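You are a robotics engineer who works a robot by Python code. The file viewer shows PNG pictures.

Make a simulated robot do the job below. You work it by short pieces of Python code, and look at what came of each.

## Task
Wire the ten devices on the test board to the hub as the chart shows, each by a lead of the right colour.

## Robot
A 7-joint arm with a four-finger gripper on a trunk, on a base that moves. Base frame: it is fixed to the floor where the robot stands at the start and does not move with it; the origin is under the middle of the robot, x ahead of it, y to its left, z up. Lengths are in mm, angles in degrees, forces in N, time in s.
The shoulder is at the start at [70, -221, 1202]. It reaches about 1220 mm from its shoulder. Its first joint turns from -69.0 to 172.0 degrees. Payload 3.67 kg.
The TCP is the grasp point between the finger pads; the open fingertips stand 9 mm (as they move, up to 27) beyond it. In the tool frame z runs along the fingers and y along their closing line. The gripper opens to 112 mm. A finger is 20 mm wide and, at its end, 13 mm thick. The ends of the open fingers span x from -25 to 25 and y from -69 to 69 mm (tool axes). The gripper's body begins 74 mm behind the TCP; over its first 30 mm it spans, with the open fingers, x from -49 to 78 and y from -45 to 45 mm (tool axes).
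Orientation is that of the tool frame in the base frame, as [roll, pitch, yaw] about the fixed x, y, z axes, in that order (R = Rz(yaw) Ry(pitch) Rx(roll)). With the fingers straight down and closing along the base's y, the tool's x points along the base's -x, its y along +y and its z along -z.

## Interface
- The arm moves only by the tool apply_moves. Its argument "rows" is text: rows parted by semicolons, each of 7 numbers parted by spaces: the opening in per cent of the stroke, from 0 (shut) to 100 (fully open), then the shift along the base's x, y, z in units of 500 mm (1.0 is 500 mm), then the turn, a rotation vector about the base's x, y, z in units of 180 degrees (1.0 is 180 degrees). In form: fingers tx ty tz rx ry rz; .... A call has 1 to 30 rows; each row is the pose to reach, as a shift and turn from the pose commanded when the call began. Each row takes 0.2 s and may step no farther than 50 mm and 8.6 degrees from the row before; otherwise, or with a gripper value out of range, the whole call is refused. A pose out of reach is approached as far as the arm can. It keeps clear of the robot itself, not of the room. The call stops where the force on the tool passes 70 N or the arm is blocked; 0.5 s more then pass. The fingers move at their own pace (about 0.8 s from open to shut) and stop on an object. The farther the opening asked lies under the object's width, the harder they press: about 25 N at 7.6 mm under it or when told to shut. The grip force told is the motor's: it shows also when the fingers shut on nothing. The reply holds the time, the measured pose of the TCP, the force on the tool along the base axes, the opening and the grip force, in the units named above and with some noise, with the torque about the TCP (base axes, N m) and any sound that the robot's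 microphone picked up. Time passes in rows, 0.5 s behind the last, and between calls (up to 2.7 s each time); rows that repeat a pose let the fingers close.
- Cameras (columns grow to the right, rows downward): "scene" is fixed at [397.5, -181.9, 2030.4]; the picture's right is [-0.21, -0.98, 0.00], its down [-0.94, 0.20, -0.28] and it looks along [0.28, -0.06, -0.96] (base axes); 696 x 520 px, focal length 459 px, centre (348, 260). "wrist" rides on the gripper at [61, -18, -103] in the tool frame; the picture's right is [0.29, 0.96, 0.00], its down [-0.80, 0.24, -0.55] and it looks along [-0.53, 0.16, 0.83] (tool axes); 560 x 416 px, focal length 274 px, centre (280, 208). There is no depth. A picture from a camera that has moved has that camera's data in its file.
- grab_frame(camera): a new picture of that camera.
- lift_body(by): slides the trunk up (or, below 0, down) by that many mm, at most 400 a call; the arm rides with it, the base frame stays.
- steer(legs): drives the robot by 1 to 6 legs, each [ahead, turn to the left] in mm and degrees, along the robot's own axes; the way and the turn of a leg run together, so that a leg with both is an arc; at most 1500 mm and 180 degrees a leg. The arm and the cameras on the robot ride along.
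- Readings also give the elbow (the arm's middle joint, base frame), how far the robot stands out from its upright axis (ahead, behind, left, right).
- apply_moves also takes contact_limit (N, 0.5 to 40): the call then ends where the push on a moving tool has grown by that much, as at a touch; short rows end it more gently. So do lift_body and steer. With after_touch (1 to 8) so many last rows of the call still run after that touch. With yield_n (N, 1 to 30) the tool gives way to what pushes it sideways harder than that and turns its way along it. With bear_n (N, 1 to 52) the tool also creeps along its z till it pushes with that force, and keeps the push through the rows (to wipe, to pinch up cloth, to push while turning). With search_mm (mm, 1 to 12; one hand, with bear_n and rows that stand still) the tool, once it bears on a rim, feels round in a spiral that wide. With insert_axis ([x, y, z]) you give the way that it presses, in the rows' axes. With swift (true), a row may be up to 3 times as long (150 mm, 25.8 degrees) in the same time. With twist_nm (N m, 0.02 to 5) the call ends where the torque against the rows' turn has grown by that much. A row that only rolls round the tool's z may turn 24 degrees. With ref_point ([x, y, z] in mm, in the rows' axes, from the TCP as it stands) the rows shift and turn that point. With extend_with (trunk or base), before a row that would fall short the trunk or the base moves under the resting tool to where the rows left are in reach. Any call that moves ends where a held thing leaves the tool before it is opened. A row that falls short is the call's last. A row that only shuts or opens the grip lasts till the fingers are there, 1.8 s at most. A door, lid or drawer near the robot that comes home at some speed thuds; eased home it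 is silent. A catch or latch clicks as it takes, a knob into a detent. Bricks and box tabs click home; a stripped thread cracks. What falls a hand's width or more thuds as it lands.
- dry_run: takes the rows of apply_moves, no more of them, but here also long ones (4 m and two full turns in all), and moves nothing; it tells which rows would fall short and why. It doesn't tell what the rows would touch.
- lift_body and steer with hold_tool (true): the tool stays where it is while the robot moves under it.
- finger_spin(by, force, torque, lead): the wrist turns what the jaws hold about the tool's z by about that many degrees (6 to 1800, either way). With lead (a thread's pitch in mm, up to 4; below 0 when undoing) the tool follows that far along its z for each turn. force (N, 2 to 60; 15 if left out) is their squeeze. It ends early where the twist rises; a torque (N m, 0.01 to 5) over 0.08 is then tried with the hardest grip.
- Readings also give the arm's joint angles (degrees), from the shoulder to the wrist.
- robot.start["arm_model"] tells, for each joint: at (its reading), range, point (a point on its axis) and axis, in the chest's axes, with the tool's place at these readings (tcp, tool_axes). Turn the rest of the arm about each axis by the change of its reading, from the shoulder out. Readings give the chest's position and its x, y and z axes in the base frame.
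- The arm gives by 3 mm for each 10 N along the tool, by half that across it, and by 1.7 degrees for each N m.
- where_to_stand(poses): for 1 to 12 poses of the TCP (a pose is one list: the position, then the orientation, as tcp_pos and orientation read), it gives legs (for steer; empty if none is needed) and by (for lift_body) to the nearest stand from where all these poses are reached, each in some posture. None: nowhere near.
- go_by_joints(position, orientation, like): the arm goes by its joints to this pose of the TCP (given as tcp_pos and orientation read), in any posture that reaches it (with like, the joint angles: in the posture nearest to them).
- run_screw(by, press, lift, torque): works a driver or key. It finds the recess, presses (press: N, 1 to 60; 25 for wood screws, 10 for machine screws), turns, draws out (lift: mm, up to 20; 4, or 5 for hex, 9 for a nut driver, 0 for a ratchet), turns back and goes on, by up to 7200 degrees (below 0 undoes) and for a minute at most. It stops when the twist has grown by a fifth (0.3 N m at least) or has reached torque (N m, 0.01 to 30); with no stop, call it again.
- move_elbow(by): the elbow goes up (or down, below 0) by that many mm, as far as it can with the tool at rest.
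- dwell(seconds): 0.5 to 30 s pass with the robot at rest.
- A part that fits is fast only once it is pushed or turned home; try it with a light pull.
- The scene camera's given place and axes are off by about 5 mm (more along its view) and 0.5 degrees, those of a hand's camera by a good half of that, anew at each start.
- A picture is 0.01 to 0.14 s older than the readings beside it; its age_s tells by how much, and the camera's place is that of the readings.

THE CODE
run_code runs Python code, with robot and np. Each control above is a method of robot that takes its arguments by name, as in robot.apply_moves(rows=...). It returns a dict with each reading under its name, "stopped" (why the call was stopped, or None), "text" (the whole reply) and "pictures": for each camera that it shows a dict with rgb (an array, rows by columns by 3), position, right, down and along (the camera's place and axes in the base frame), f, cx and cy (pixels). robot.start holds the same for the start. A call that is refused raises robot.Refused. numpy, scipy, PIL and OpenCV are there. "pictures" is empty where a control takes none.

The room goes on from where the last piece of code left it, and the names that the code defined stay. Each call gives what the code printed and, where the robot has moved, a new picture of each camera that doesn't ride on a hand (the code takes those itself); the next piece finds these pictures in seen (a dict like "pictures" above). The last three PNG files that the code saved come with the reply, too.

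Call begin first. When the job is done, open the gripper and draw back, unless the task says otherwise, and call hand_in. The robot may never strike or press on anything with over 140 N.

Request:
begin()

```text
The code runs in /workdir/runs/start0.
time_s: 0.0
tcp_pos: [615.6, -401.5, 1203.5]
orientation: [180.0, 0.1, 180.0]
force: [0.0, -0.2, -0.4]
wrist_torque: [-0.02, 0.0, 0.0]
gripper_width: 111.8
gripper_force: 0.0
joint angles: [164.1, 1.1, -20.4, 112.8, 5.7, -52.0, -23.5]
elbow: [246.3, -245.1, 1690.8]
trunk travel left (down, up): [-650.0, 190.0]
robot x, y, heading: [0.2, -0.6, -0.0]
stands out: [681.0, 280.0, 300.0, 480.0]
chest position: [0.8, -0.7, 1201.8]
chest axes: [[1.0, 0.0, -0.0001], [0.0, 1.0, 0.0004], [0.0001, -0.0004, 1.0]]
at 0 s; pictures: scene
```

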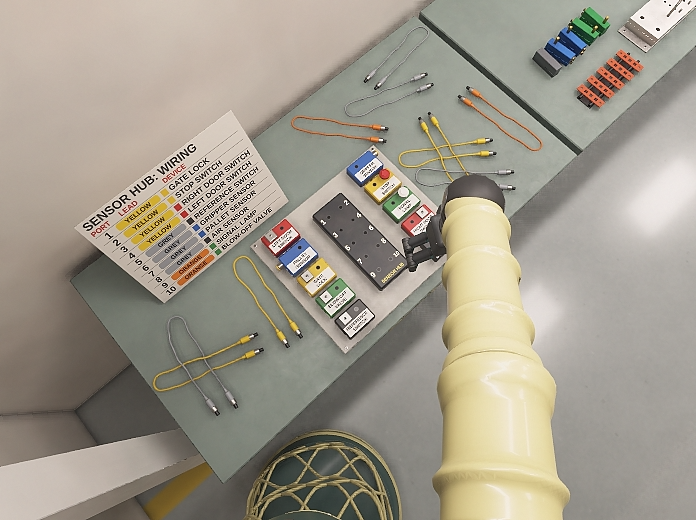

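```python
import pprint
s=robot.start
for k,v in s.items():
    if k!='pictures': print(k, v)
for c,p in s['pictures'].items():
    print(c,{k:v for k,v in p.items() if k!='rgb'})
from PIL import Image
r=robot.grab_frame(camera='wrist')
print(r['text'])
print({k:v for k,v in r['pictures']['wrist'].items() if k!='rgb'})
Image.fromarray(r['pictures']['wrist']['rgb']).resize((1120,832),Image.LANCZOS).save('w.png')
Image.fromarray(s['pictures']['scene']['rgb']).resize((696*2,520*2),Image.LANCZOS).save('s.png')
```

```text
stopped None
text time_s: 0.0
tcp_pos: [615.6, -401.5, 1203.5]
orientation: [180.0, 0.1, 180.0]
force: [0.0, -0.2, -0.4]
wrist_torque: [-0.02, 0.0, 0.0]
gripper_width: 111.8
gripper_force: 0.0
joint angles: [164.1, 1.1, -20.4, 112.8, 5.7, -52.0, -23.5]
elbow: [246.3, -245.1, 1690.8]
trunk travel left (down, up): [-650.0, 190.0]
robot x, y, heading: [0.2, -0.6, -0.0]
stands out: [681.0, 280.0, 300.0, 480.0]
chest position: [0.8, -0.7, 1201.8]
chest axes: [[1.0, 0.0, -0.0001], [0.0, 1.0, 0.0004], [0.0001, -0.0004, 1.0]]
time_s 0.0
tcp_pos [615.6, -401.5, 1203.5]
orientation [180.0, 0.1, 180.0]
force [0.0, -0.2, -0.4]
wrist_torque [-0.02, 0.0, 0.0]
gripper_width 111.8
gripper_force 0.0
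joint angles [164.1, 1.1, -20.4, 112.8, 5.7, -52.0, -23.5]
elbow [246.3, -245.1, 1690.8]
trunk travel left (down, up) [-650.0, 190.0]
robot x, y, heading [0.2, -0.6, -0.0]
stands out [681.0, 280.0, 300.0, 480.0]
chest position [0.8, -0.7, 1201.8]
chest axes [[1.0, 0.0, -0.0001], [0.0, 1.0, 0.0004], [0.0001, -0.0004, 1.0]]
arm_model {'at': [164.07, 1.15, -20.42, 112.77, 5.66, -52.01, -23.48], 'range': [[-66.0, 170.0], [-23.0, 147.0], [-147.0, 147.0], [2.0, 144.0], [-164.0, 164.0], [-115.0, 115.0], [-172.0, 172.0]], 'point': [[69.8, -135.7, 0.1], [69.8, -221.1, 0.2], [112.6, -224.1, 150.2], [245.3, -244.1, 490.5], [378.4, -297.9, 424.7], [614.4, -400.5, 223.9], [614.4, -400.5, 168.9]], 'axis': [[0.0, -1.0, 0.0004], [0.9616, -0.0001, -0.2743], [0.2742, -0.0197, 0.9615], [0.3407, 0.9369, -0.078], [0.723, -0.3142, -0.6152], [-0.3983, -0.9172, 0.0003], [0.0002, -0.0004, -1.0]], 'slides': [False, False, False, False, False, False, False], 'tcp': [614.4, -400.6, 2.4], 'tool_axes': [[-1.0, -0.0001, -0.0002], [-0.0001, 1.0, -0.0004], [0.0002, -0.0004, -1.0]]}
scene {'position': array([ 397.5, -181.9, 2030.4]), 'right': array([-0.2124, -0.9772,  0.    ]), 'down': array([-0.9373,  0.2037, -0.2827]), 'along': array([ 0.2763, -0.0601, -0.9592]), 'f': 458.7, 'cx': 348.0, 'cy': 260.0, 'age_s': 0.085}
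wrist {'position': array([ 554.7, -419.4, 1309.1]), 'right': array([-2.877e-01,  9.578e-01, -9.000e-04]), 'down': array([0.797 , 0.2398, 0.5542]), 'along': array([ 0.531 ,  0.1587, -0.8323]), 'f': 273.8, 'cx': 280.0, 'cy': 208.0, 'age_s': 0.074}
taken
{'position': array([ 554.7, -419.4, 1309.1]), 'right': array([-2.877e-01,  9.578e-01, -9.000e-04]), 'down': array([0.797 , 0.2398, 0.5542]), 'along': array([ 0.531 ,  0.1587, -0.8323]), 'f': 273.8, 'cx': 280.0, 'cy': 208.0, 'age_s': 0.074}
at 0 s; pictures: w.png, s.png
```

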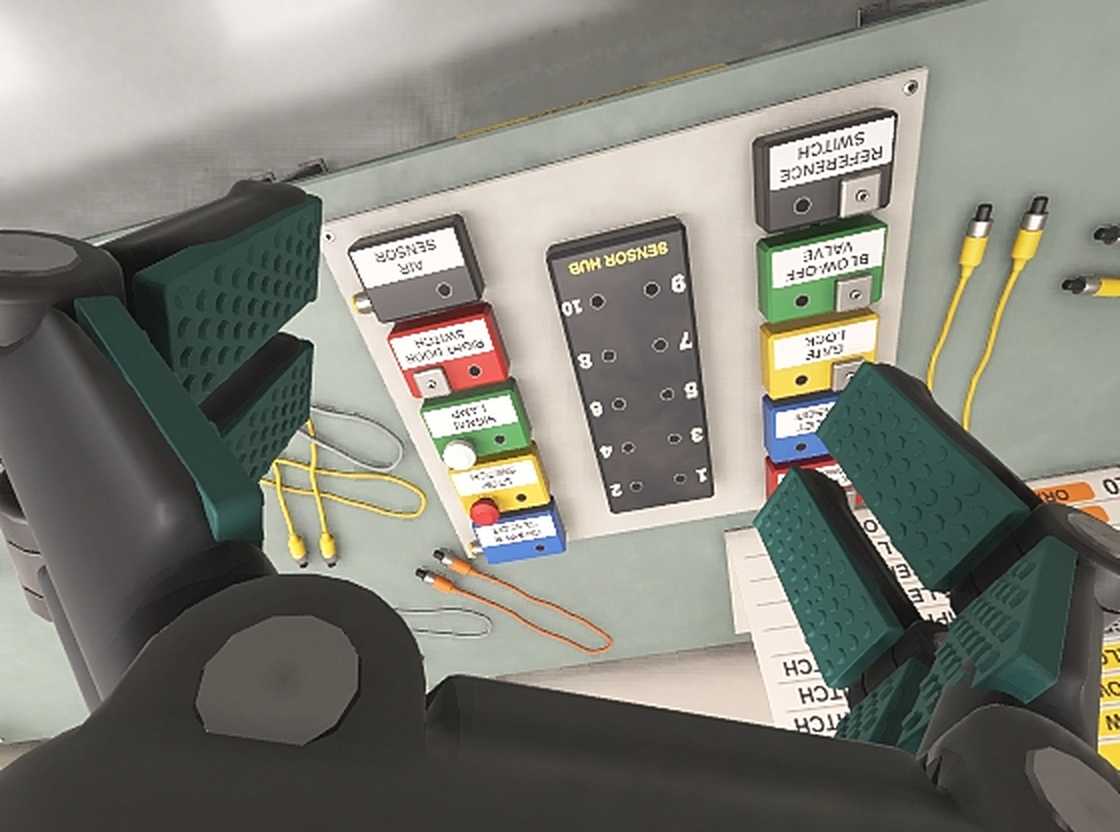

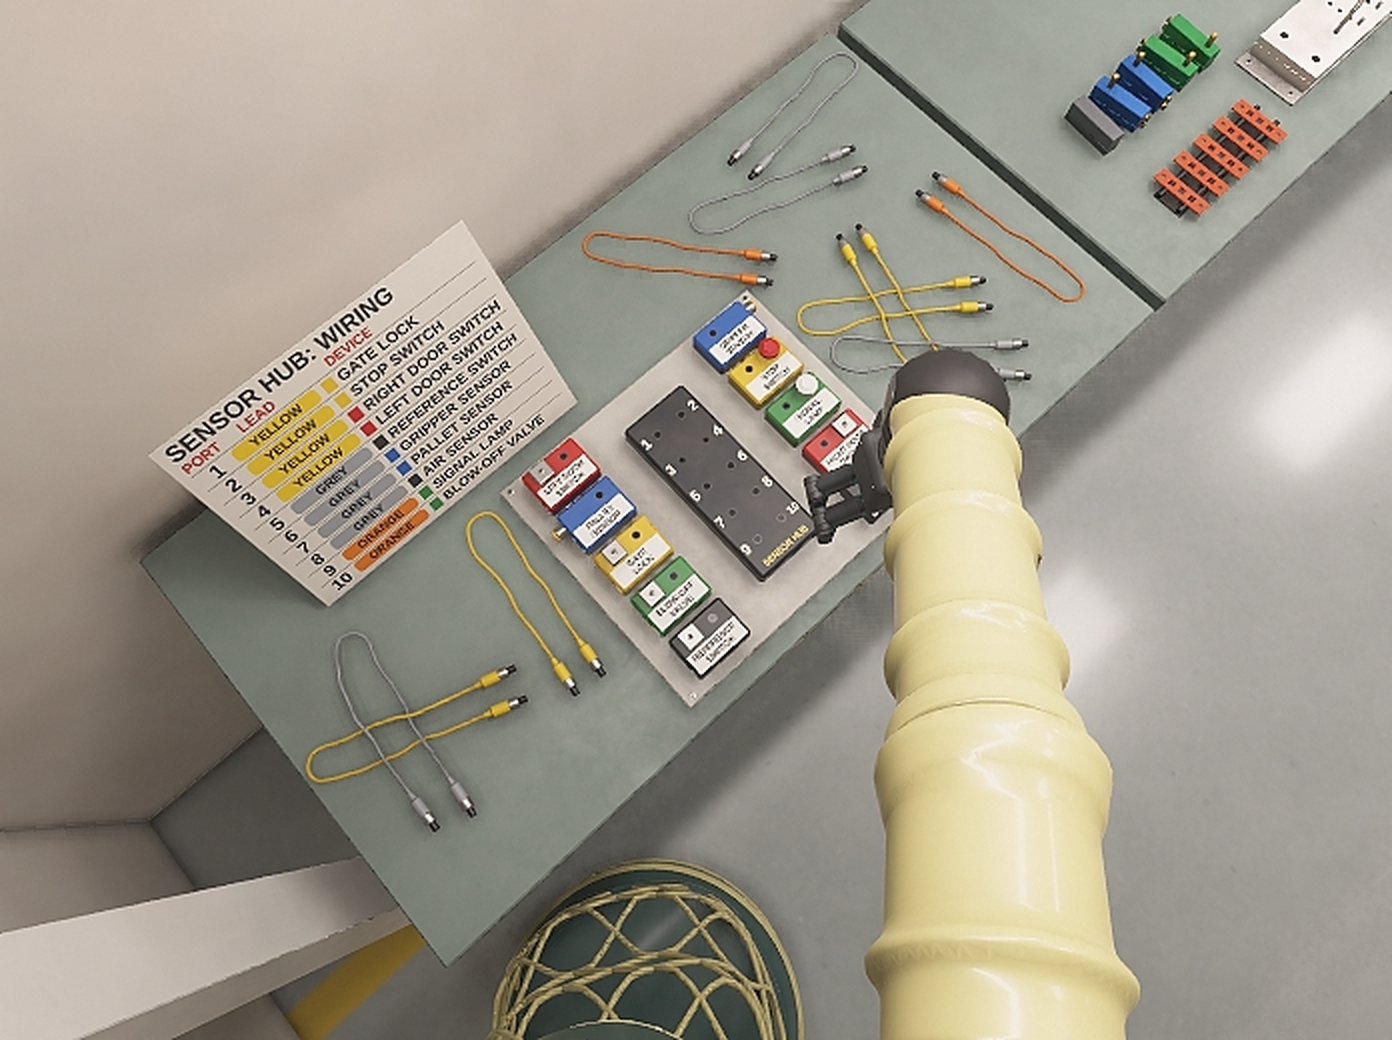

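```python
import numpy as np, cv2
from scipy.spatial.transform import Rotation as Rot
np.set_printoptions(precision=2,suppress=True,linewidth=160)
def ray(p,u,v):
    d=np.array(p['along'])+np.array(p['right'])*(u-p['cx'])/p['f']+np.array(p['down'])*(v-p['cy'])/p['f']
    return np.array(p['position'],float), d/np.linalg.norm(d)
def tri(obs):
    A=np.zeros((3,3));b=np.zeros(3)
    rs=[ray(*o) for o in obs]
    for o,d in rs:
        M=np.eye(3)-np.outer(d,d);A+=M;b+=M@o
    x=np.linalg.solve(A,b)
    return x,[np.linalg.norm(np.cross(x-o,d)) for o,d in rs]
def onz(p,u,v,z):
    o,d=ray(p,u,v); return o+d*(z-o[2])/d[2]
def proj(p,X):
    X=np.array(X,float)-p['position']
    z=X@p['along']
    return np.stack([p['cx']+p['f']*(X@p['right'])/z, p['cy']+p['f']*(X@p['down'])/z],-1)
S0=s['pictures']['scene']; W0=r['pictures']['wrist']
wp={10:(597,301),9:(652,289),8:(609,355),7:(660,344),6:(619,403),5:(667,394),4:(628,447),3:(674,438),2:(636,486),1:(680,478),'c1':(911,88),'c2':(329,237),'ref':(802,205),'blow':(802,301),'gate':(801,380),'pal':(801,447),'grip':(540,548)}
sp={1:(657,435),2:(681,414),3:(681,460),4:(706,439),5:(706,486),6:(731,465),7:(731,512),8:(756,491),9:(757,539),10:(782,517),'c1':(694,696),'ref':(713,617),'blow':(673,575),'gate':(636,535),'pal':(599,495),'grip':(711,335)}
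for k in sp:
    x,e=tri([(S0,sp[k][0]/2,sp[k][1]/2),(W0,wp[k][0]/2,wp[k][1]/2)])
    print(k,x,np.round(e,1))
im=Image.fromarray(S0['rgb']).crop((60,100,300,310)).resize((1200,1050),Image.BICUBIC); im.save('chart.png')
```

```text
1 [ 834.15 -224.58  928.31] [3.1 3.1]
2 [ 855.27 -259.99  928.53] [4.1 4.1]
3 [ 793.83 -247.79  929.16] [3.1 3.1]
4 [ 813.   -284.    932.42] [4.1 4.1]
5 [ 752.55 -271.63  932.02] [2.4 2.4]
6 [ 770.96 -307.47  935.57] [3.7 3.7]
7 [ 711.72 -294.8   934.54] [2.3 2.3]
8 [ 729.71 -330.38  939.94] [3. 3.]
9 [ 670.36 -318.18  940.34] [1.3 1.3]
10 [ 688.77 -353.63  946.07] [2.3 2.3]
c1 [ 507.26 -202.1   905.06] [2.2 2.2]
ref [ 589.26 -244.63  935.62] [0. 0.]
blow [ 649.87 -208.17  932.2 ] [1.2 1.2]
gate [ 709.64 -173.49  930.45] [1.5 1.5]
pal [ 770.63 -137.64  928.67] [2.3 2.3]
grip [ 959.97 -322.35  926.39] [3.6 3.6]
at 0 s; pictures: chart.png
```

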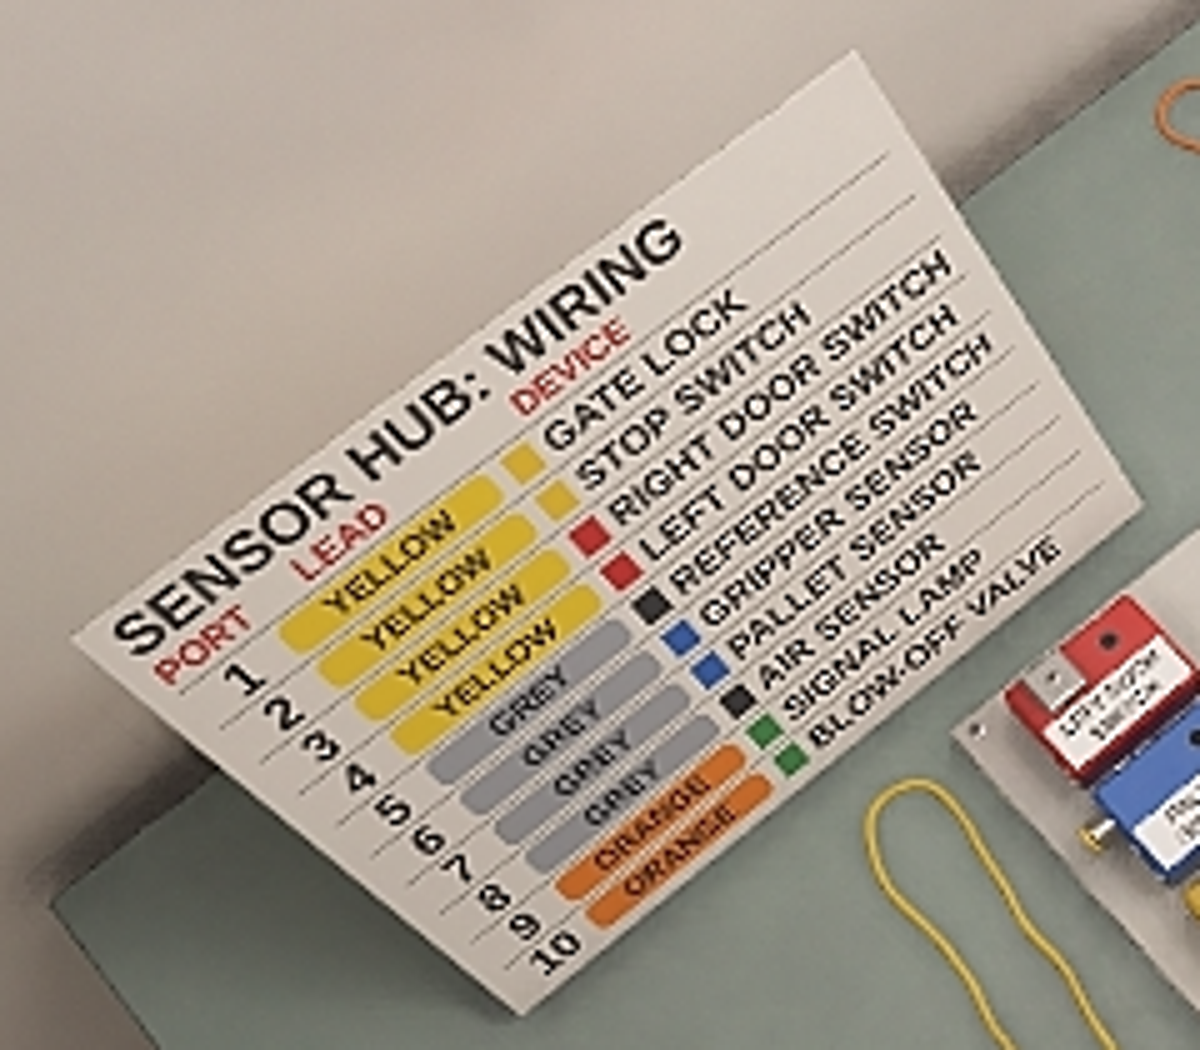

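```python
ST={'r':s,'grip':100}
def upd(r):
    if 'tcp_pos' in r: ST['r']=r
    return r
def P(): return np.array(ST['r']['tcp_pos'],float)
def RR(): return Rot.from_euler('xyz',ST['r']['orientation'],degrees=True).as_matrix()
def eul(R): return Rot.from_matrix(R).as_euler('xyz',degrees=True)
def fmt(rows): return '; '.join(' '.join('%.6f'%x for x in r) for r in rows)
def row(g,d=(0,0,0),rv=(0,0,0)): return [g,*(np.array(d,float)/500),*(np.array(rv,float)/180)]
def brief(r=None):
    r=r or ST['r']
    print('t',r['time_s'],'p',r['tcp_pos'],'o',r['orientation'],'F',r['force'],'T',r['wrist_torque'],'w',r['gripper_width'],'gf',r['gripper_force'],'stop',r['stopped'], 'J',r.get('joint angles'))
def AM(rows,**k):
    return upd(robot.apply_moves(rows=fmt(rows),**k))
def grip(g,n=2):
    ST['grip']=g
    return AM([row(g)]*n)
def wrist():
    return robot.grab_frame(camera='wrist')['pictures']['wrist']
def scene():
    return robot.grab_frame(camera='scene')['pictures']['scene']
def save(p,name,sc=2,box=None):
    im=Image.fromarray(p['rgb'] if isinstance(p,dict) else p)
    if box is not None: im=im.crop([int(b) for b in box])
    im.resize((int(im.width*sc),int(im.height*sc)),Image.BICUBIC).save(name)
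r=grip(50); print(r['text']); print(r['pictures'].keys()); w50=wrist()
r=grip(10); brief(); w10=wrist()
r=grip(0); brief(); w0=wrist()
save(w50,'a.png');save(w10,'b.png');save(w0,'c.png')
```

```text
time_s: 0.9
tcp_pos: [615.1, -401.5, 1203.8]
orientation: [180.0, 0.1, 180.0]
force: [0.0, 0.9, -1.4]
mean force: [0.06, -0.04, -0.09]
wrist_torque: [0.0, -0.03, 0.03]
gripper_width: 56.0
gripper_force: 0.2
joint angles: [164.1, 1.2, -20.4, 112.8, 5.6, -52.0, -23.5]
elbow: [244.6, -244.4, 1695.3]
joints allow a turn about the tool's z of: [70.0, -210.0]
trunk travel left (down, up): [-650.0, 190.0]
robot x, y, heading: [0.2, -0.6, -0.0]
stands out: [681.0, 280.0, 300.0, 463.0]
chest position: [0.6, -0.8, 1201.8]
chest axes: [[1.0, 0.0, 0.0], [0.0, 1.0, 0.0004], [0.0, -0.0004, 1.0]]
dict_keys([])
t 1.9 p [615.5, -401.8, 1203.1] o [179.9, 0.1, 180.0] F [0.9, 0.1, 0.5] T [0.0, 0.01, -0.01] w 11.5 gf 0.1 stop None J [164.1, 1.2, -20.4, 112.8, 5.6, -52.0, -23.5]
t 2.8 p [615.9, -401.3, 1203.8] o [179.9, 0.1, 180.0] F [0.0, -0.1, -0.2] T [0.01, 0.01, -0.02] w 0.0 gf 20.5 stop None J [164.1, 1.2, -20.4, 112.7, 5.7, -52.1, -23.5]
at 3 s; pictures: scene, a.png, b.png, c.png
```

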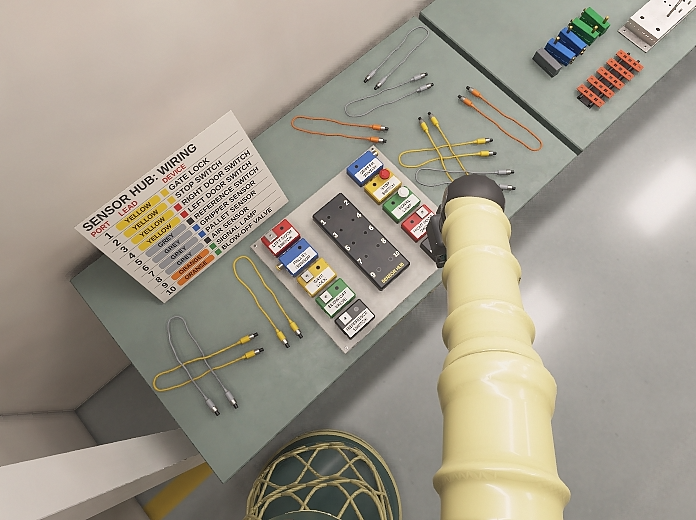

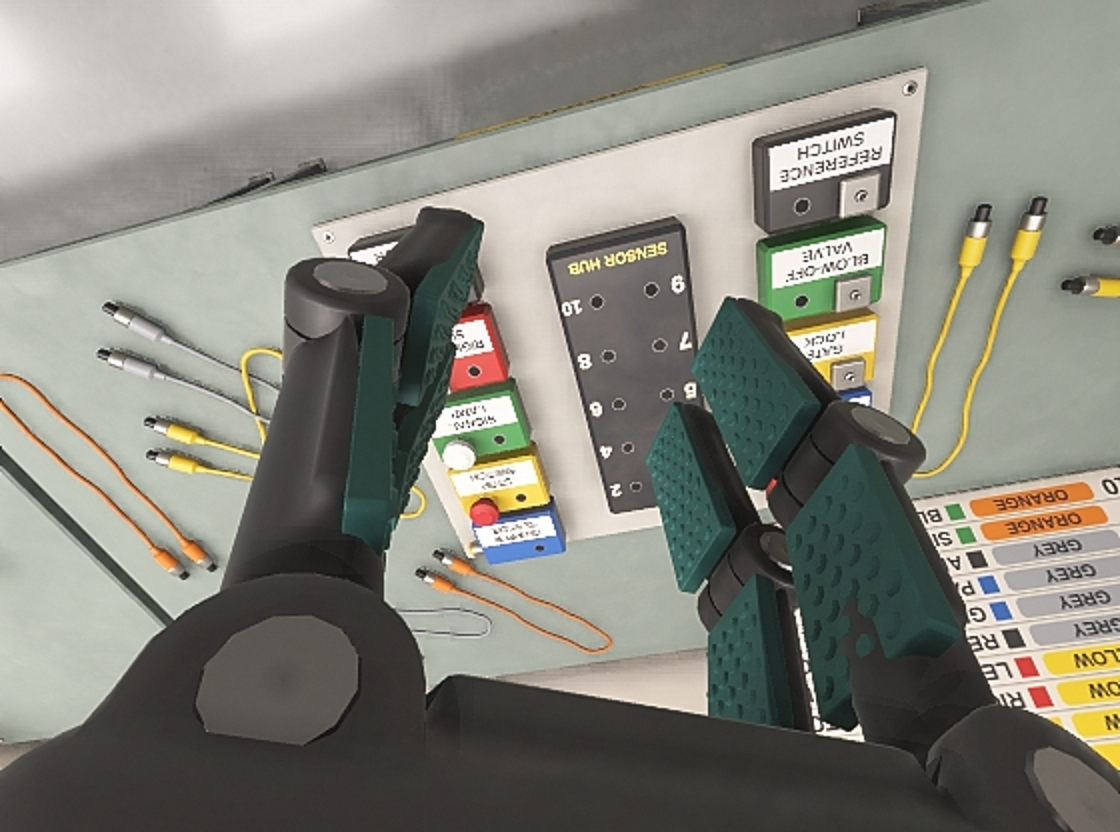

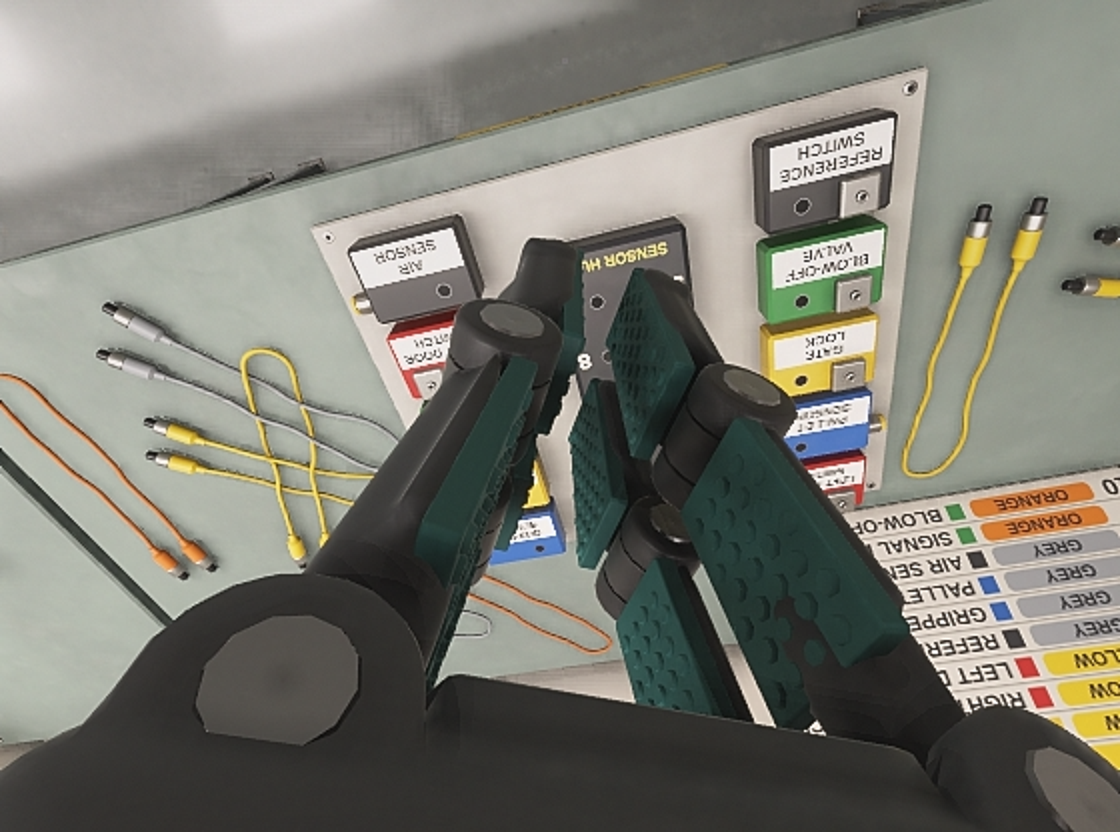

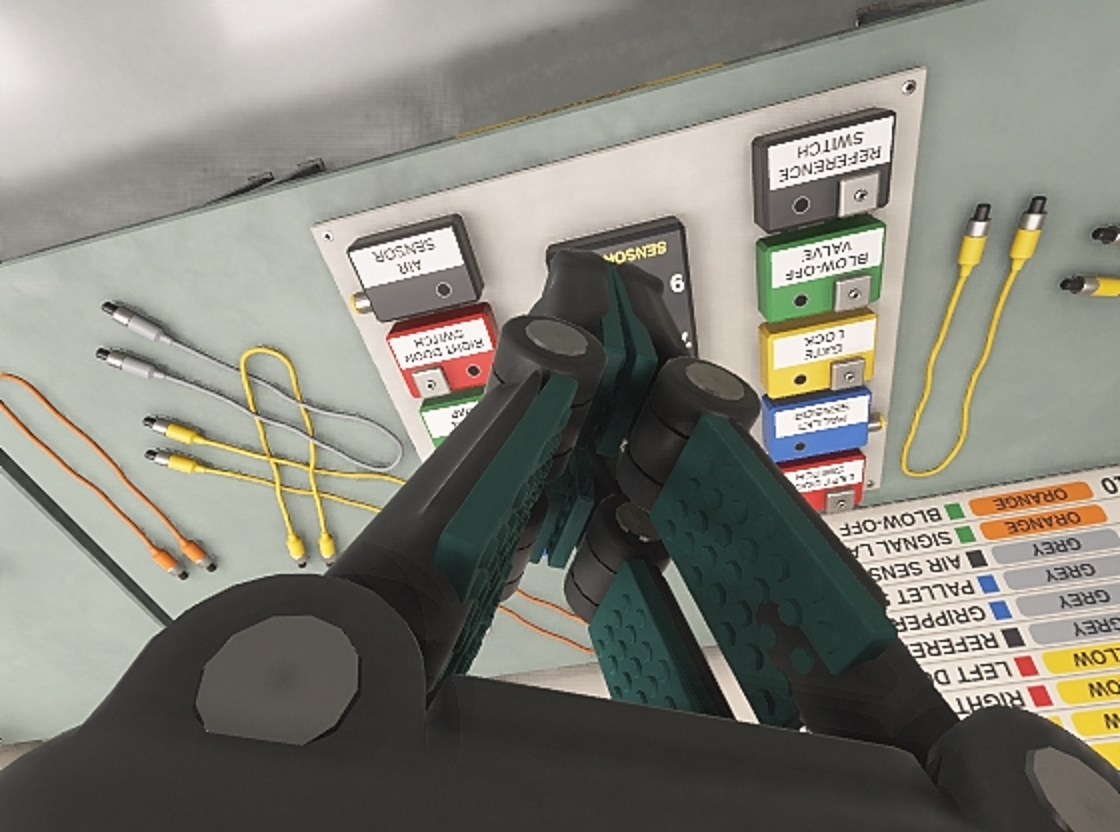

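```python
def toolcam(p,Pp,Rr):
    return dict(position=Rr.T@(np.array(p['position'])-Pp),right=Rr.T@p['right'],down=Rr.T@p['down'],along=Rr.T@p['along'],f=p['f'],cx=p['cx'],cy=p['cy'])
TC=toolcam(w0,P(),RR()); print({k:np.round(v,4) for k,v in TC.items()})
def ony(p,u,v,y):
    o,d=ray(p,u,v); return o+d*(y-o[1])/d[1]
for uv in [(637,268),(609,335),(637,455),(668,365),(592,380),(569,440),(580,565),(607,505)]:
    print(uv,ony(TC,uv[0]/2,uv[1]/2,5.75))
print()
for uv in [(727,297),(693,368),(754,485),(797,402),(675,405),(646,461),(683,590),(718,530)]:
    print(uv,ony(TC,uv[0]/2,uv[1]/2,28))
print()
for uv in [(860,365),(817,425),(931,590),(1000,512),(790,470),(753,520),(828,685),(880,640)]:
    print(uv,ony(TC,uv[0]/2,uv[1]/2,56))
save(w10,'b.png',5,(220,100,420,320))
save(w50,'a.png',5,(300,130,500,350))
```

```text
{'position': array([  62.22,  -17.72, -104.64]), 'right': array([ 0.29,  0.96, -0.  ]), 'down': array([-0.8 ,  0.24, -0.55]), 'along': array([-0.53,  0.16,  0.83]), 'f': np.float64(273.8), 'cx': np.float64(280.0), 'cy': np.float64(208.0)}
(637, 268) [34.56  5.75 -3.92]
(609, 335) [19.4   5.75 -2.14]
(637, 455) [ 21.32   5.75 -44.73]
(668, 365) [ 33.77   5.75 -40.88]
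(592, 380) [ 8.52  5.75 -2.38]
(569, 440) [-8.01  5.75 -2.43]
(580, 565) [ -3.88   5.75 -42.93]
(607, 505) [  9.49   5.75 -42.45]

(727, 297) [31.89 28.    4.63]
(693, 368) [14.62 28.    4.12]
(754, 485) [ 16.88  28.   -38.55]
(797, 402) [ 31.54  28.   -36.32]
(675, 405) [ 4.43 28.    3.98]
(646, 461) [-13.56  28.     4.74]
(683, 590) [-10.24  28.   -37.84]
(718, 530) [  4.9   28.   -36.94]

(860, 365) [29.49 56.   -5.96]
(817, 425) [13.63 56.   -5.37]
(931, 590) [ 13.53  56.   -49.71]
(1000, 512) [ 29.26  56.   -48.64]
(790, 470) [ 1.3  56.   -6.42]
(753, 520) [-16.05  56.    -5.53]
(828, 685) [-14.54  56.   -48.96]
(880, 640) [  0.53  56.   -49.73]
at 3 s; pictures: b.png, a.png
```

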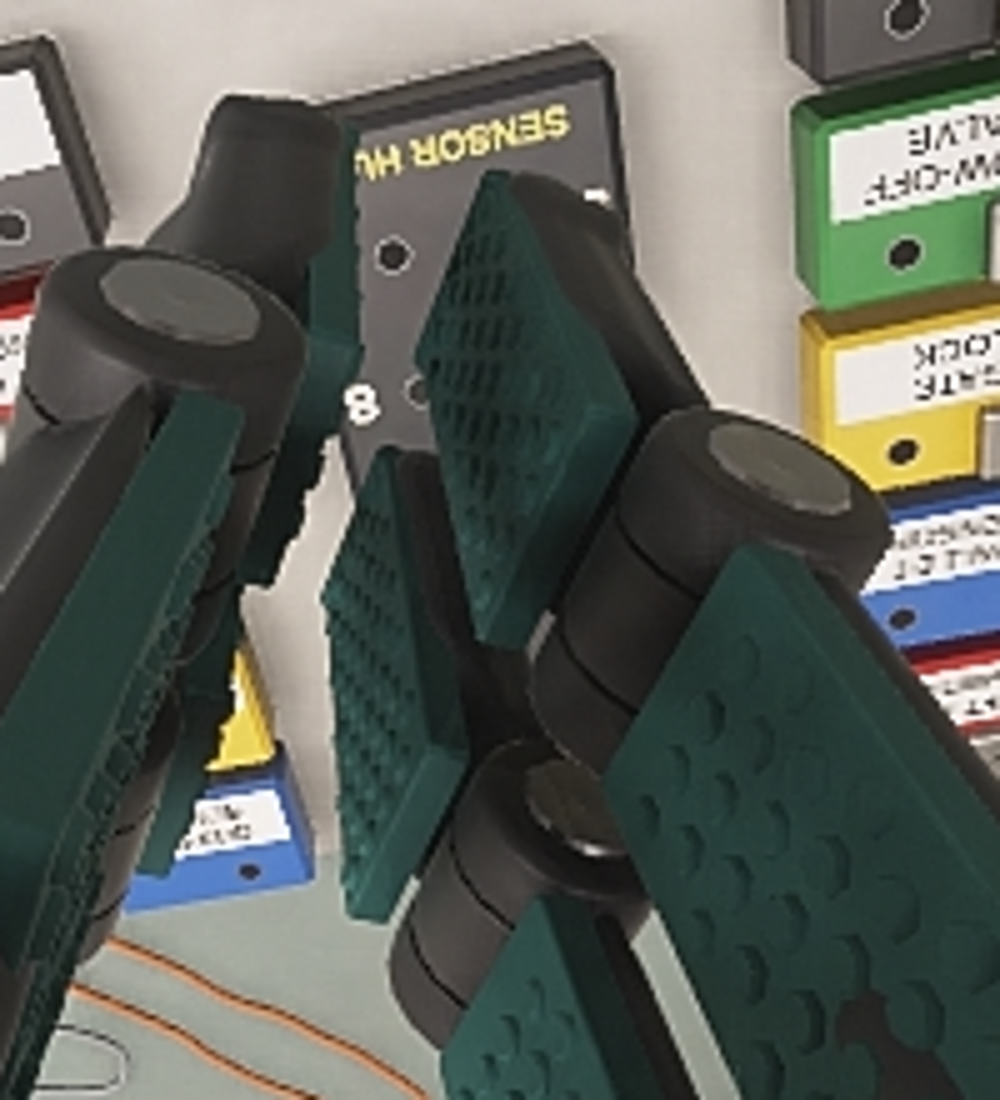

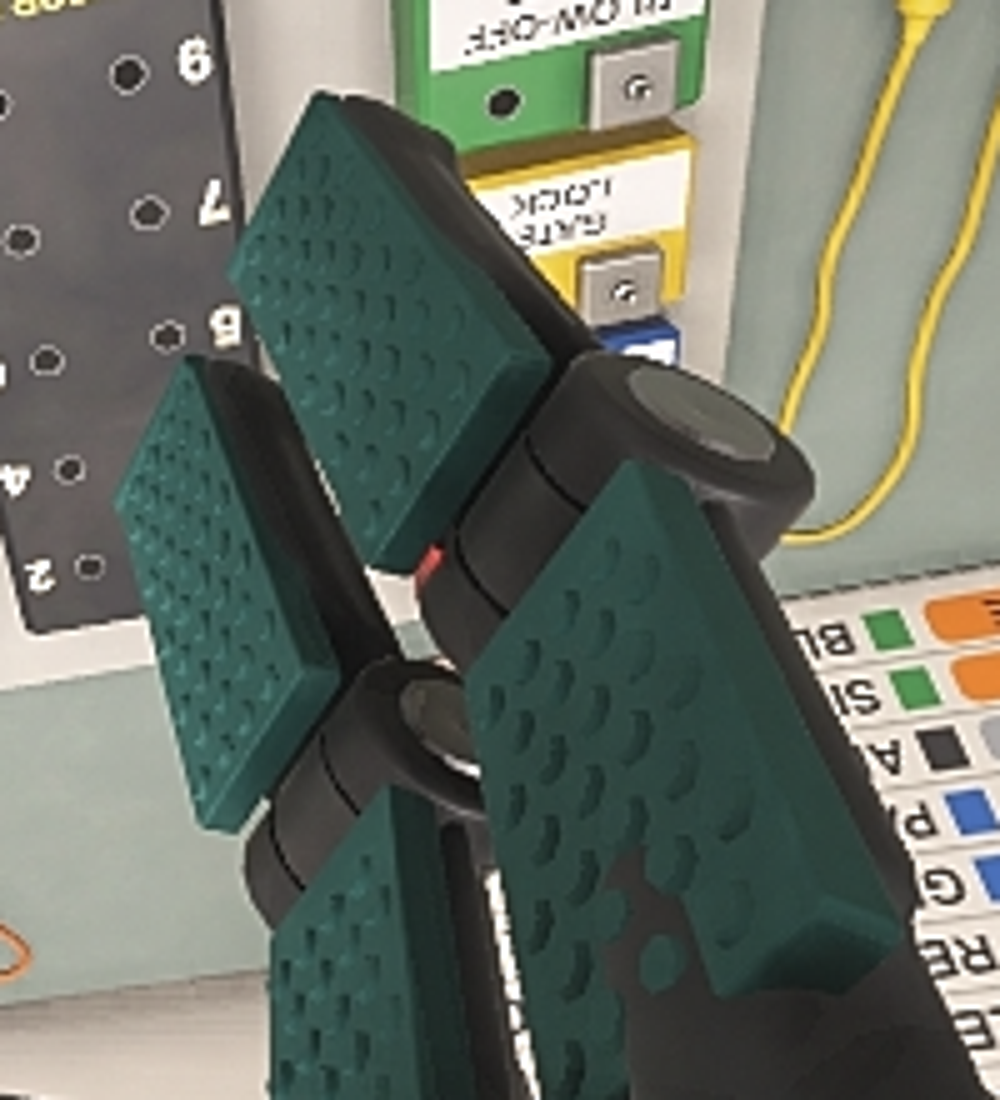

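```python
pts={'YA1':(574,693),'YA2':(602,675),'YB1':(515,669),'YB2':(526,701),'GA1':(436,830),'GA2':(473,816),
'OA1':(776,258),'OA2':(773,282),'GB1':(729,163),'GB2':(750,178),'GC1':(855,148),'GC2':(867,169),'OB1':(935,173),'OB2':(918,191),
'YC1':(838,235),'YC2':(858,225),'YD1':(985,280),'YD2':(992,307),'GD1':(1028,344),'GD2':(1030,376),
'benchFL':(447,965),'benchBL':(140,560),'benchBR':(835,32),'benchFR':(1155,308),'chartBL':(328,605),'chartBR':(577,403)}
a_=np.array([np.cos(np.radians(29.7)),np.sin(np.radians(29.7)),0]);b_=np.array([-a_[1],a_[0],0])
for k,(u,v) in pts.items():
    X=onz(S0,u/2,v/2,903); print(k,X,'a,b=',round(X@a_),round(X@b_))
print('hub', np.array([762,-290,930])@a_, np.array([762,-290,930])@b_)
print('robot', 0,0,'shoulder',np.array([70,-221,0])@a_,np.array([70,-221,0])@b_)
save(seen['scene'],'a.png',5,(350,0,590,210))
save(seen['scene'],'b.png',5,(130,240,370,450))
```

```text
YA1 [539.79 -61.35 903.  ] a,b= 438 -321
YA2 [553.91 -98.55 903.  ] a,b= 432 -360
YB1 [583.67   4.05 903.  ] a,b= 509 -286
YB2 [542.71  -2.88 903.  ] a,b= 470 -271
GA1 [418.63 123.46 903.  ] a,b= 425 -100
GA2 [424.88  79.08 903.  ] a,b= 408 -142
OA1 [1071.86 -443.05  903.  ] a,b= 712 -916
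OA2 [1035.91 -430.02  903.  ] a,b= 687 -887
GB1 [1238.42 -413.6   903.  ] a,b= 871 -973
GB2 [1207.21 -437.48  903.  ] a,b= 832 -978
GC1 [1224.54 -598.47  903.  ] a,b= 767 -1127
GC2 [1186.15 -606.06  903.  ] a,b= 730 -1114
OB1 [1158.77 -700.08  903.  ] a,b= 660 -1182
OB2 [1134.85 -667.68  903.  ] a,b= 655 -1142
YC1 [1089.18 -537.23  903.  ] a,b= 680 -1006
YC2 [1098.89 -569.04  903.  ] a,b= 673 -1039
YD1 [ 976.45 -718.35  903.  ] a,b= 492 -1108
YD2 [ 934.21 -715.2   903.  ] a,b= 457 -1084
GD1 [ 869.97 -746.02  903.  ] a,b= 386 -1079
GD2 [ 824.02 -733.81  903.  ] a,b= 352 -1046
benchFL [273.38 130.65 903.  ] a,b= 302 -22
benchBL [820.09 445.93 903.  ] a,b= 933 -19
benchBR [1432.74 -623.09  903.  ] a,b= 936 -1251
benchFR [ 885.14 -933.72  903.  ] a,b= 306 -1250
chartBL [711.74 219.41 903.  ] a,b= 727 -162
chartBR [ 914.57 -132.22  903.  ] a,b= 729 -568
hub 518.2142001565037 -629.44264453257
robot 0 0 shoulder -48.69215971288867 -226.6496714811088
at 3 s; pictures: a.png, b.png
```

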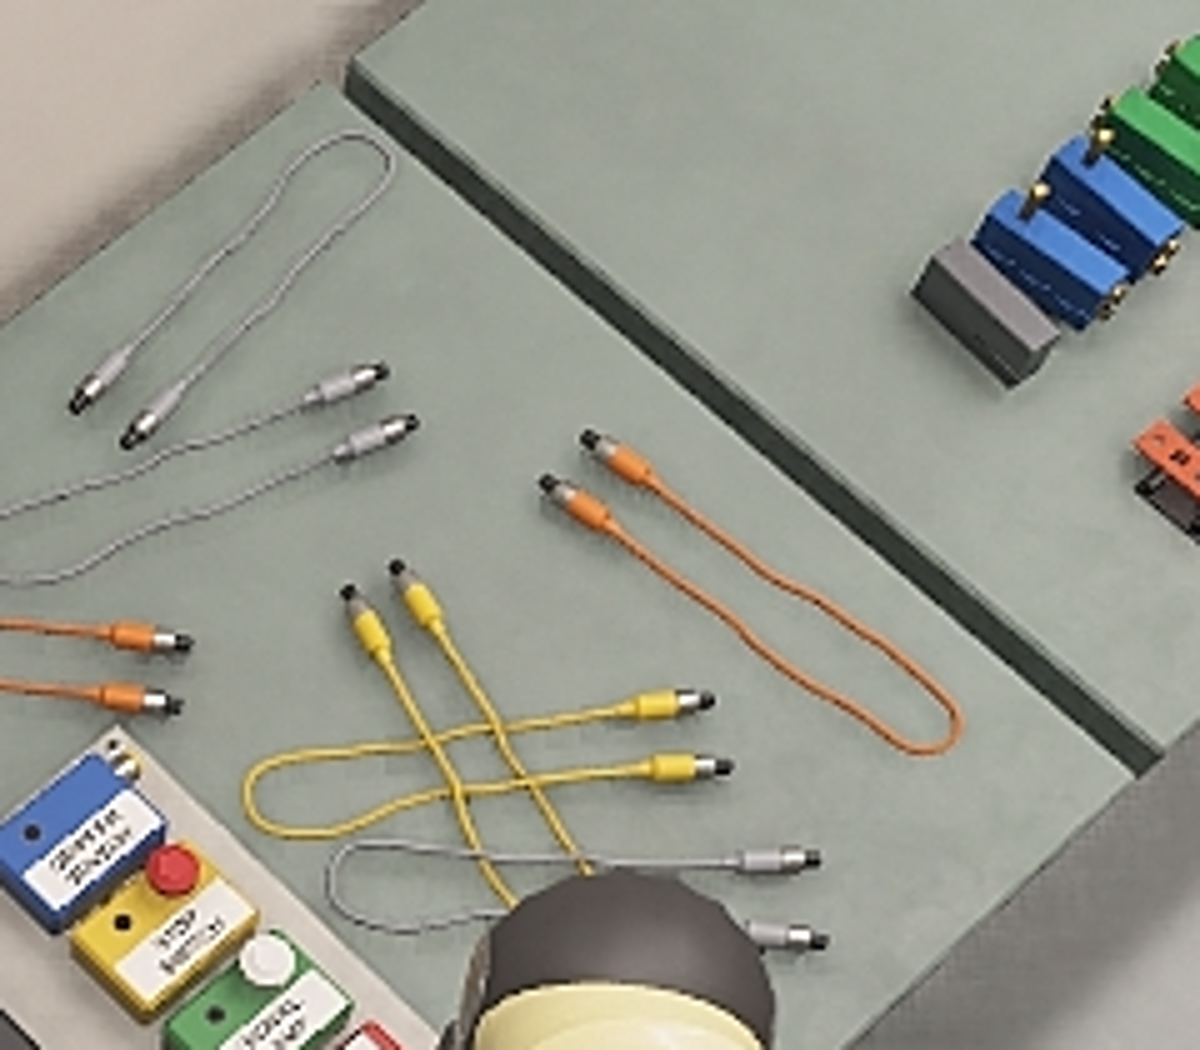

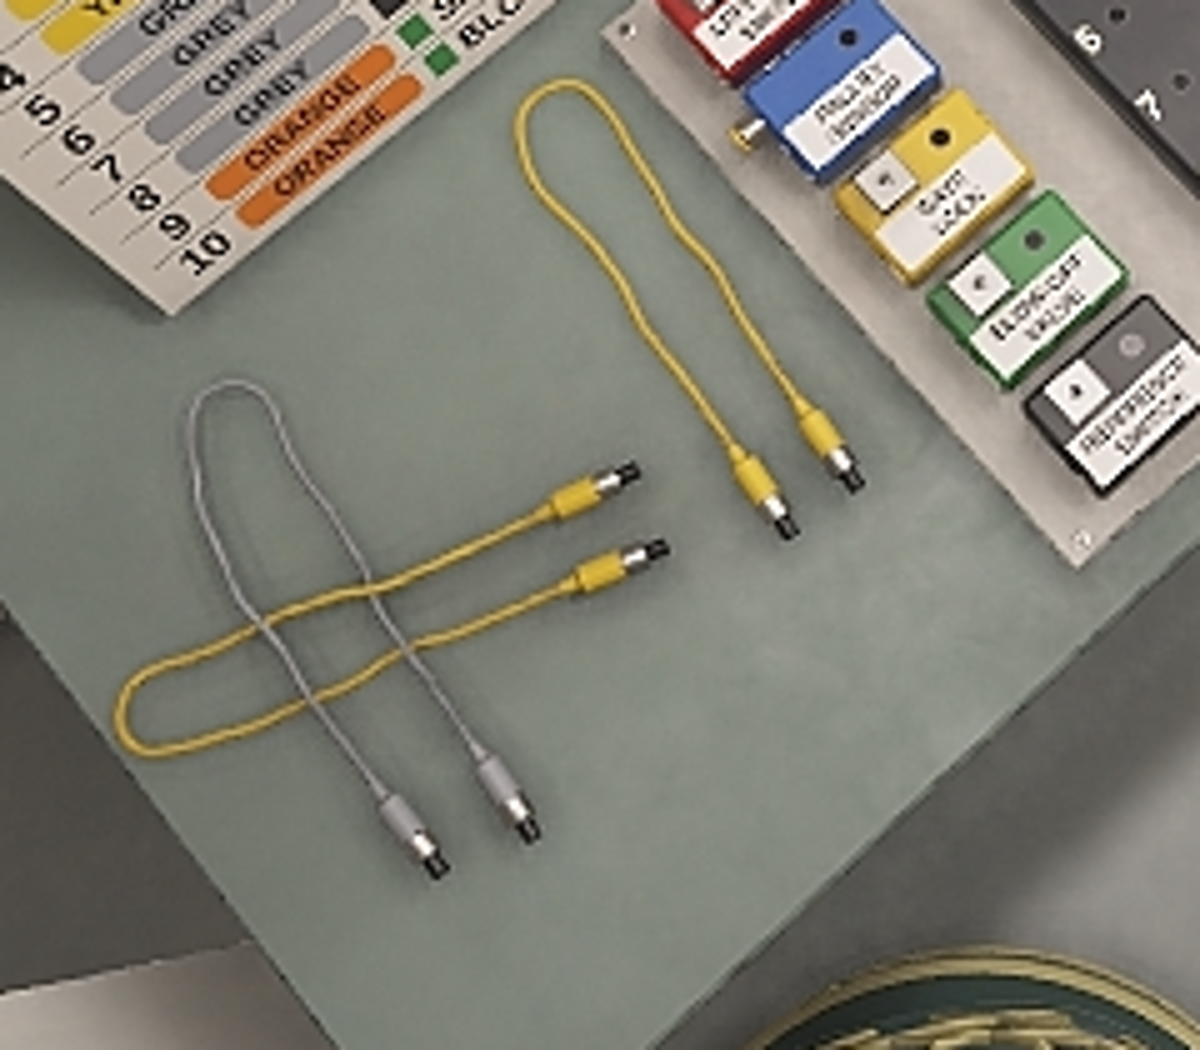

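```python
def path_rows(p0,R0,wps,g,step=35,astep=6):
    rows=[];pp=p0;Rp=R0
    for (p1,R1) in wps:
        p1=np.array(p1,float)
        rv=Rot.from_matrix(R1@Rp.T).as_rotvec(degrees=True)
        n=max(1,int(np.ceil(max(np.linalg.norm(p1-pp)/step,np.linalg.norm(rv)/astep))))
        for i in range(1,n+1):
            rows.append((pp+(p1-pp)*i/n, Rot.from_rotvec(rv*i/n,degrees=True).as_matrix()@Rp))
        pp,Rp=p1,R1
    return rows
def rel(p,R,p0,R0,g):
    return row(g,p-p0,Rot.from_matrix(R@R0.T).as_rotvec(degrees=True))
def follow(wps,g=None,step=35,astep=6,hold=1,**k):
    g=ST['grip'] if g is None else g; ST['grip']=g
    poses=path_rows(P(),RR(),wps,g,step,astep); poses+= [poses[-1]]*hold
    p0,R0=P(),RR()
    while poses:
        ch=poses[:24];poses=poses[24:]
        if len(poses)<=3: ch+=poses;poses=[]
        r=AM([rel(p,R,p0,R0,g) for p,R in ch],**k)
        if r['stopped']: print('STOPPED',r['stopped']); return r
        e=np.linalg.norm(P()-ch[-1][0])
        if e>8: print('FELL SHORT',e, r['text']); r['stopped']='short'; return r
        p0,R0=ch[-1]
    return r
def goto(p,R=None,**k):
    return follow([(p,RR() if R is None else R)],**k)
def dry(wps):
    p0,R0=P(),RR()
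    return robot.dry_run(rows=fmt([rel(np.array(p,float),R,p0,R0,ST['grip']) for p,R in wps]))['text']
def Rz(a): return Rot.from_euler('z',a,degrees=True).as_matrix()
def Ry(a): return Rot.from_euler('y',a,degrees=True).as_matrix()
def Rx(a): return Rot.from_euler('x',a,degrees=True).as_matrix()
DOWN=np.diag([-1.,1,-1])
def shot():
    r=robot.grab_frame(camera='wrist'); p=r['pictures']['wrist']
    p['P']=P();p['R']=RR(); return p
grip(100)
print(robot.grab_frame(camera='wrist').keys())
cal=[((615,-400,1150),Rz(0)@DOWN),((680,-330,1080),Rz(30)@Ry(15)@DOWN),((720,-200,1100),Rz(-20)@Ry(20)@DOWN),((700,-420,1100),Rz(70)@Ry(10)@DOWN),((760,-330,1100),Rz(30)@Ry(30)@DOWN),((640,-260,1060),Rz(0)@Rx(-15)@DOWN)]
print(dry(cal))
```

```text
dict_keys(['stopped', 'text', 'taken', 'pictures'])
every row is in reach
at 4 s; pictures: scene
```

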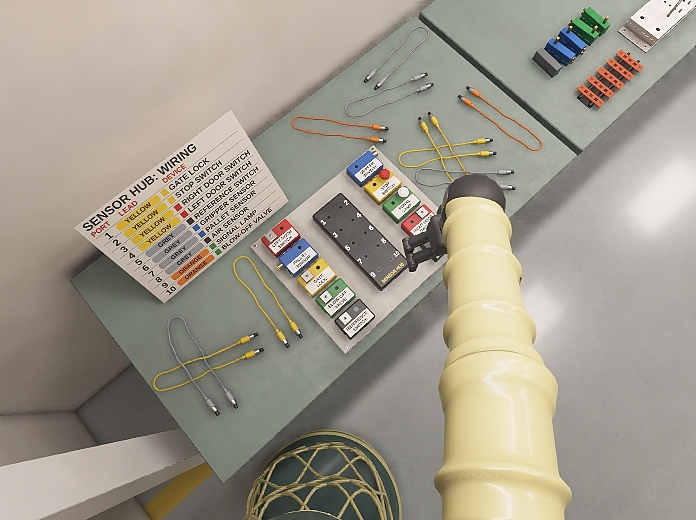

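```python
CAL=[]
for p,R in cal:
    r=goto(p,R); brief()
    if r['stopped']: break
    robot.dwell(seconds=0.5)
    CAL.append(shot())
def mosaic(ps,name,cols=3,sc=1):
    ims=[p['rgb'] if isinstance(p,dict) else p for p in ps]
    h,w=ims[0].shape[:2]
    rws=(len(ims)+cols-1)//cols
    M=np.zeros((h*rws,w*cols,3),np.uint8)
    for i,m in enumerate(ims): M[(i//cols)*h:(i//cols+1)*h,(i%cols)*w:(i%cols+1)*w]=m
    save(M,name,sc)
mosaic(CAL,'a.png',3,1)
for p in CAL: print({k:np.round(v,4) for k,v in toolcam(p,p['P'],p['R']).items() if k in('position','along')})
```

```text
t 5.1 p [612.3, -398.0, 1151.9] o [-179.7, 0.2, 179.9] F [1.1, -0.2, 0.1] T [-0.04, 0.01, 0.01] w 111.8 gf 0.0 stop None J [161.0, 2.1, -19.7, 115.7, 5.8, -45.5, -23.4]
t 7.5 p [680.9, -332.8, 1077.2] o [179.8, -15.1, -150.0] F [-1.0, -0.1, -0.2] T [0.04, -0.02, 0.0] w 111.8 gf 0.1 stop None J [146.7, -0.3, -9.4, 104.1, -4.6, -55.1, -35.4]
t 10.3 p [720.5, -199.3, 1101.7] o [179.9, -20.4, 160.0] F [-0.5, 0.2, 0.5] T [0.0, -0.02, 0.02] w 111.8 gf 0.0 stop None J [142.8, -9.9, -10.3, 95.0, 20.4, -70.5, 4.6]
t 14.7 p [700.2, -420.7, 1100.0] o [179.9, -9.7, -110.0] F [0.4, -0.3, 0.2] T [0.01, 0.01, 0.02] w 111.8 gf 0.1 stop None J [151.1, 12.8, -7.6, 104.0, -22.7, -49.0, -67.4]
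t 17.3 p [758.7, -328.6, 1099.1] o [-180.0, -29.9, -149.9] F [-0.6, 0.5, 0.1] T [0.03, -0.03, -0.01] w 111.8 gf 0.1 stop None J [135.8, -4.9, -11.6, 84.3, -6.4, -76.8, -34.8]
t 19.8 p [642.4, -258.6, 1062.0] o [-164.6, 0.0, 180.0] F [-1.1, 0.9, 0.1] T [-0.01, -0.01, 0.02] w 111.8 gf 0.0 stop None J [152.4, -13.9, -7.1, 118.3, 0.4, -35.1, -0.4]
{'position': array([  60.91,  -19.35, -103.61]), 'along': array([-0.53,  0.16,  0.83])}
{'position': array([  58.99,  -18.91, -105.02]), 'along': array([-0.53,  0.16,  0.83])}
{'position': array([  62.23,  -17.44, -103.96]), 'along': array([-0.54,  0.16,  0.83])}
{'position': array([  60.48,  -19.53, -105.25]), 'along': array([-0.53,  0.16,  0.83])}
{'position': array([  60.47,  -18.34, -104.23]), 'along': array([-0.53,  0.16,  0.83])}
{'position': array([  59.9 ,  -19.12, -102.92]), 'along': array([-0.53,  0.16,  0.83])}
at 20 s; pictures: scene, a.png
```

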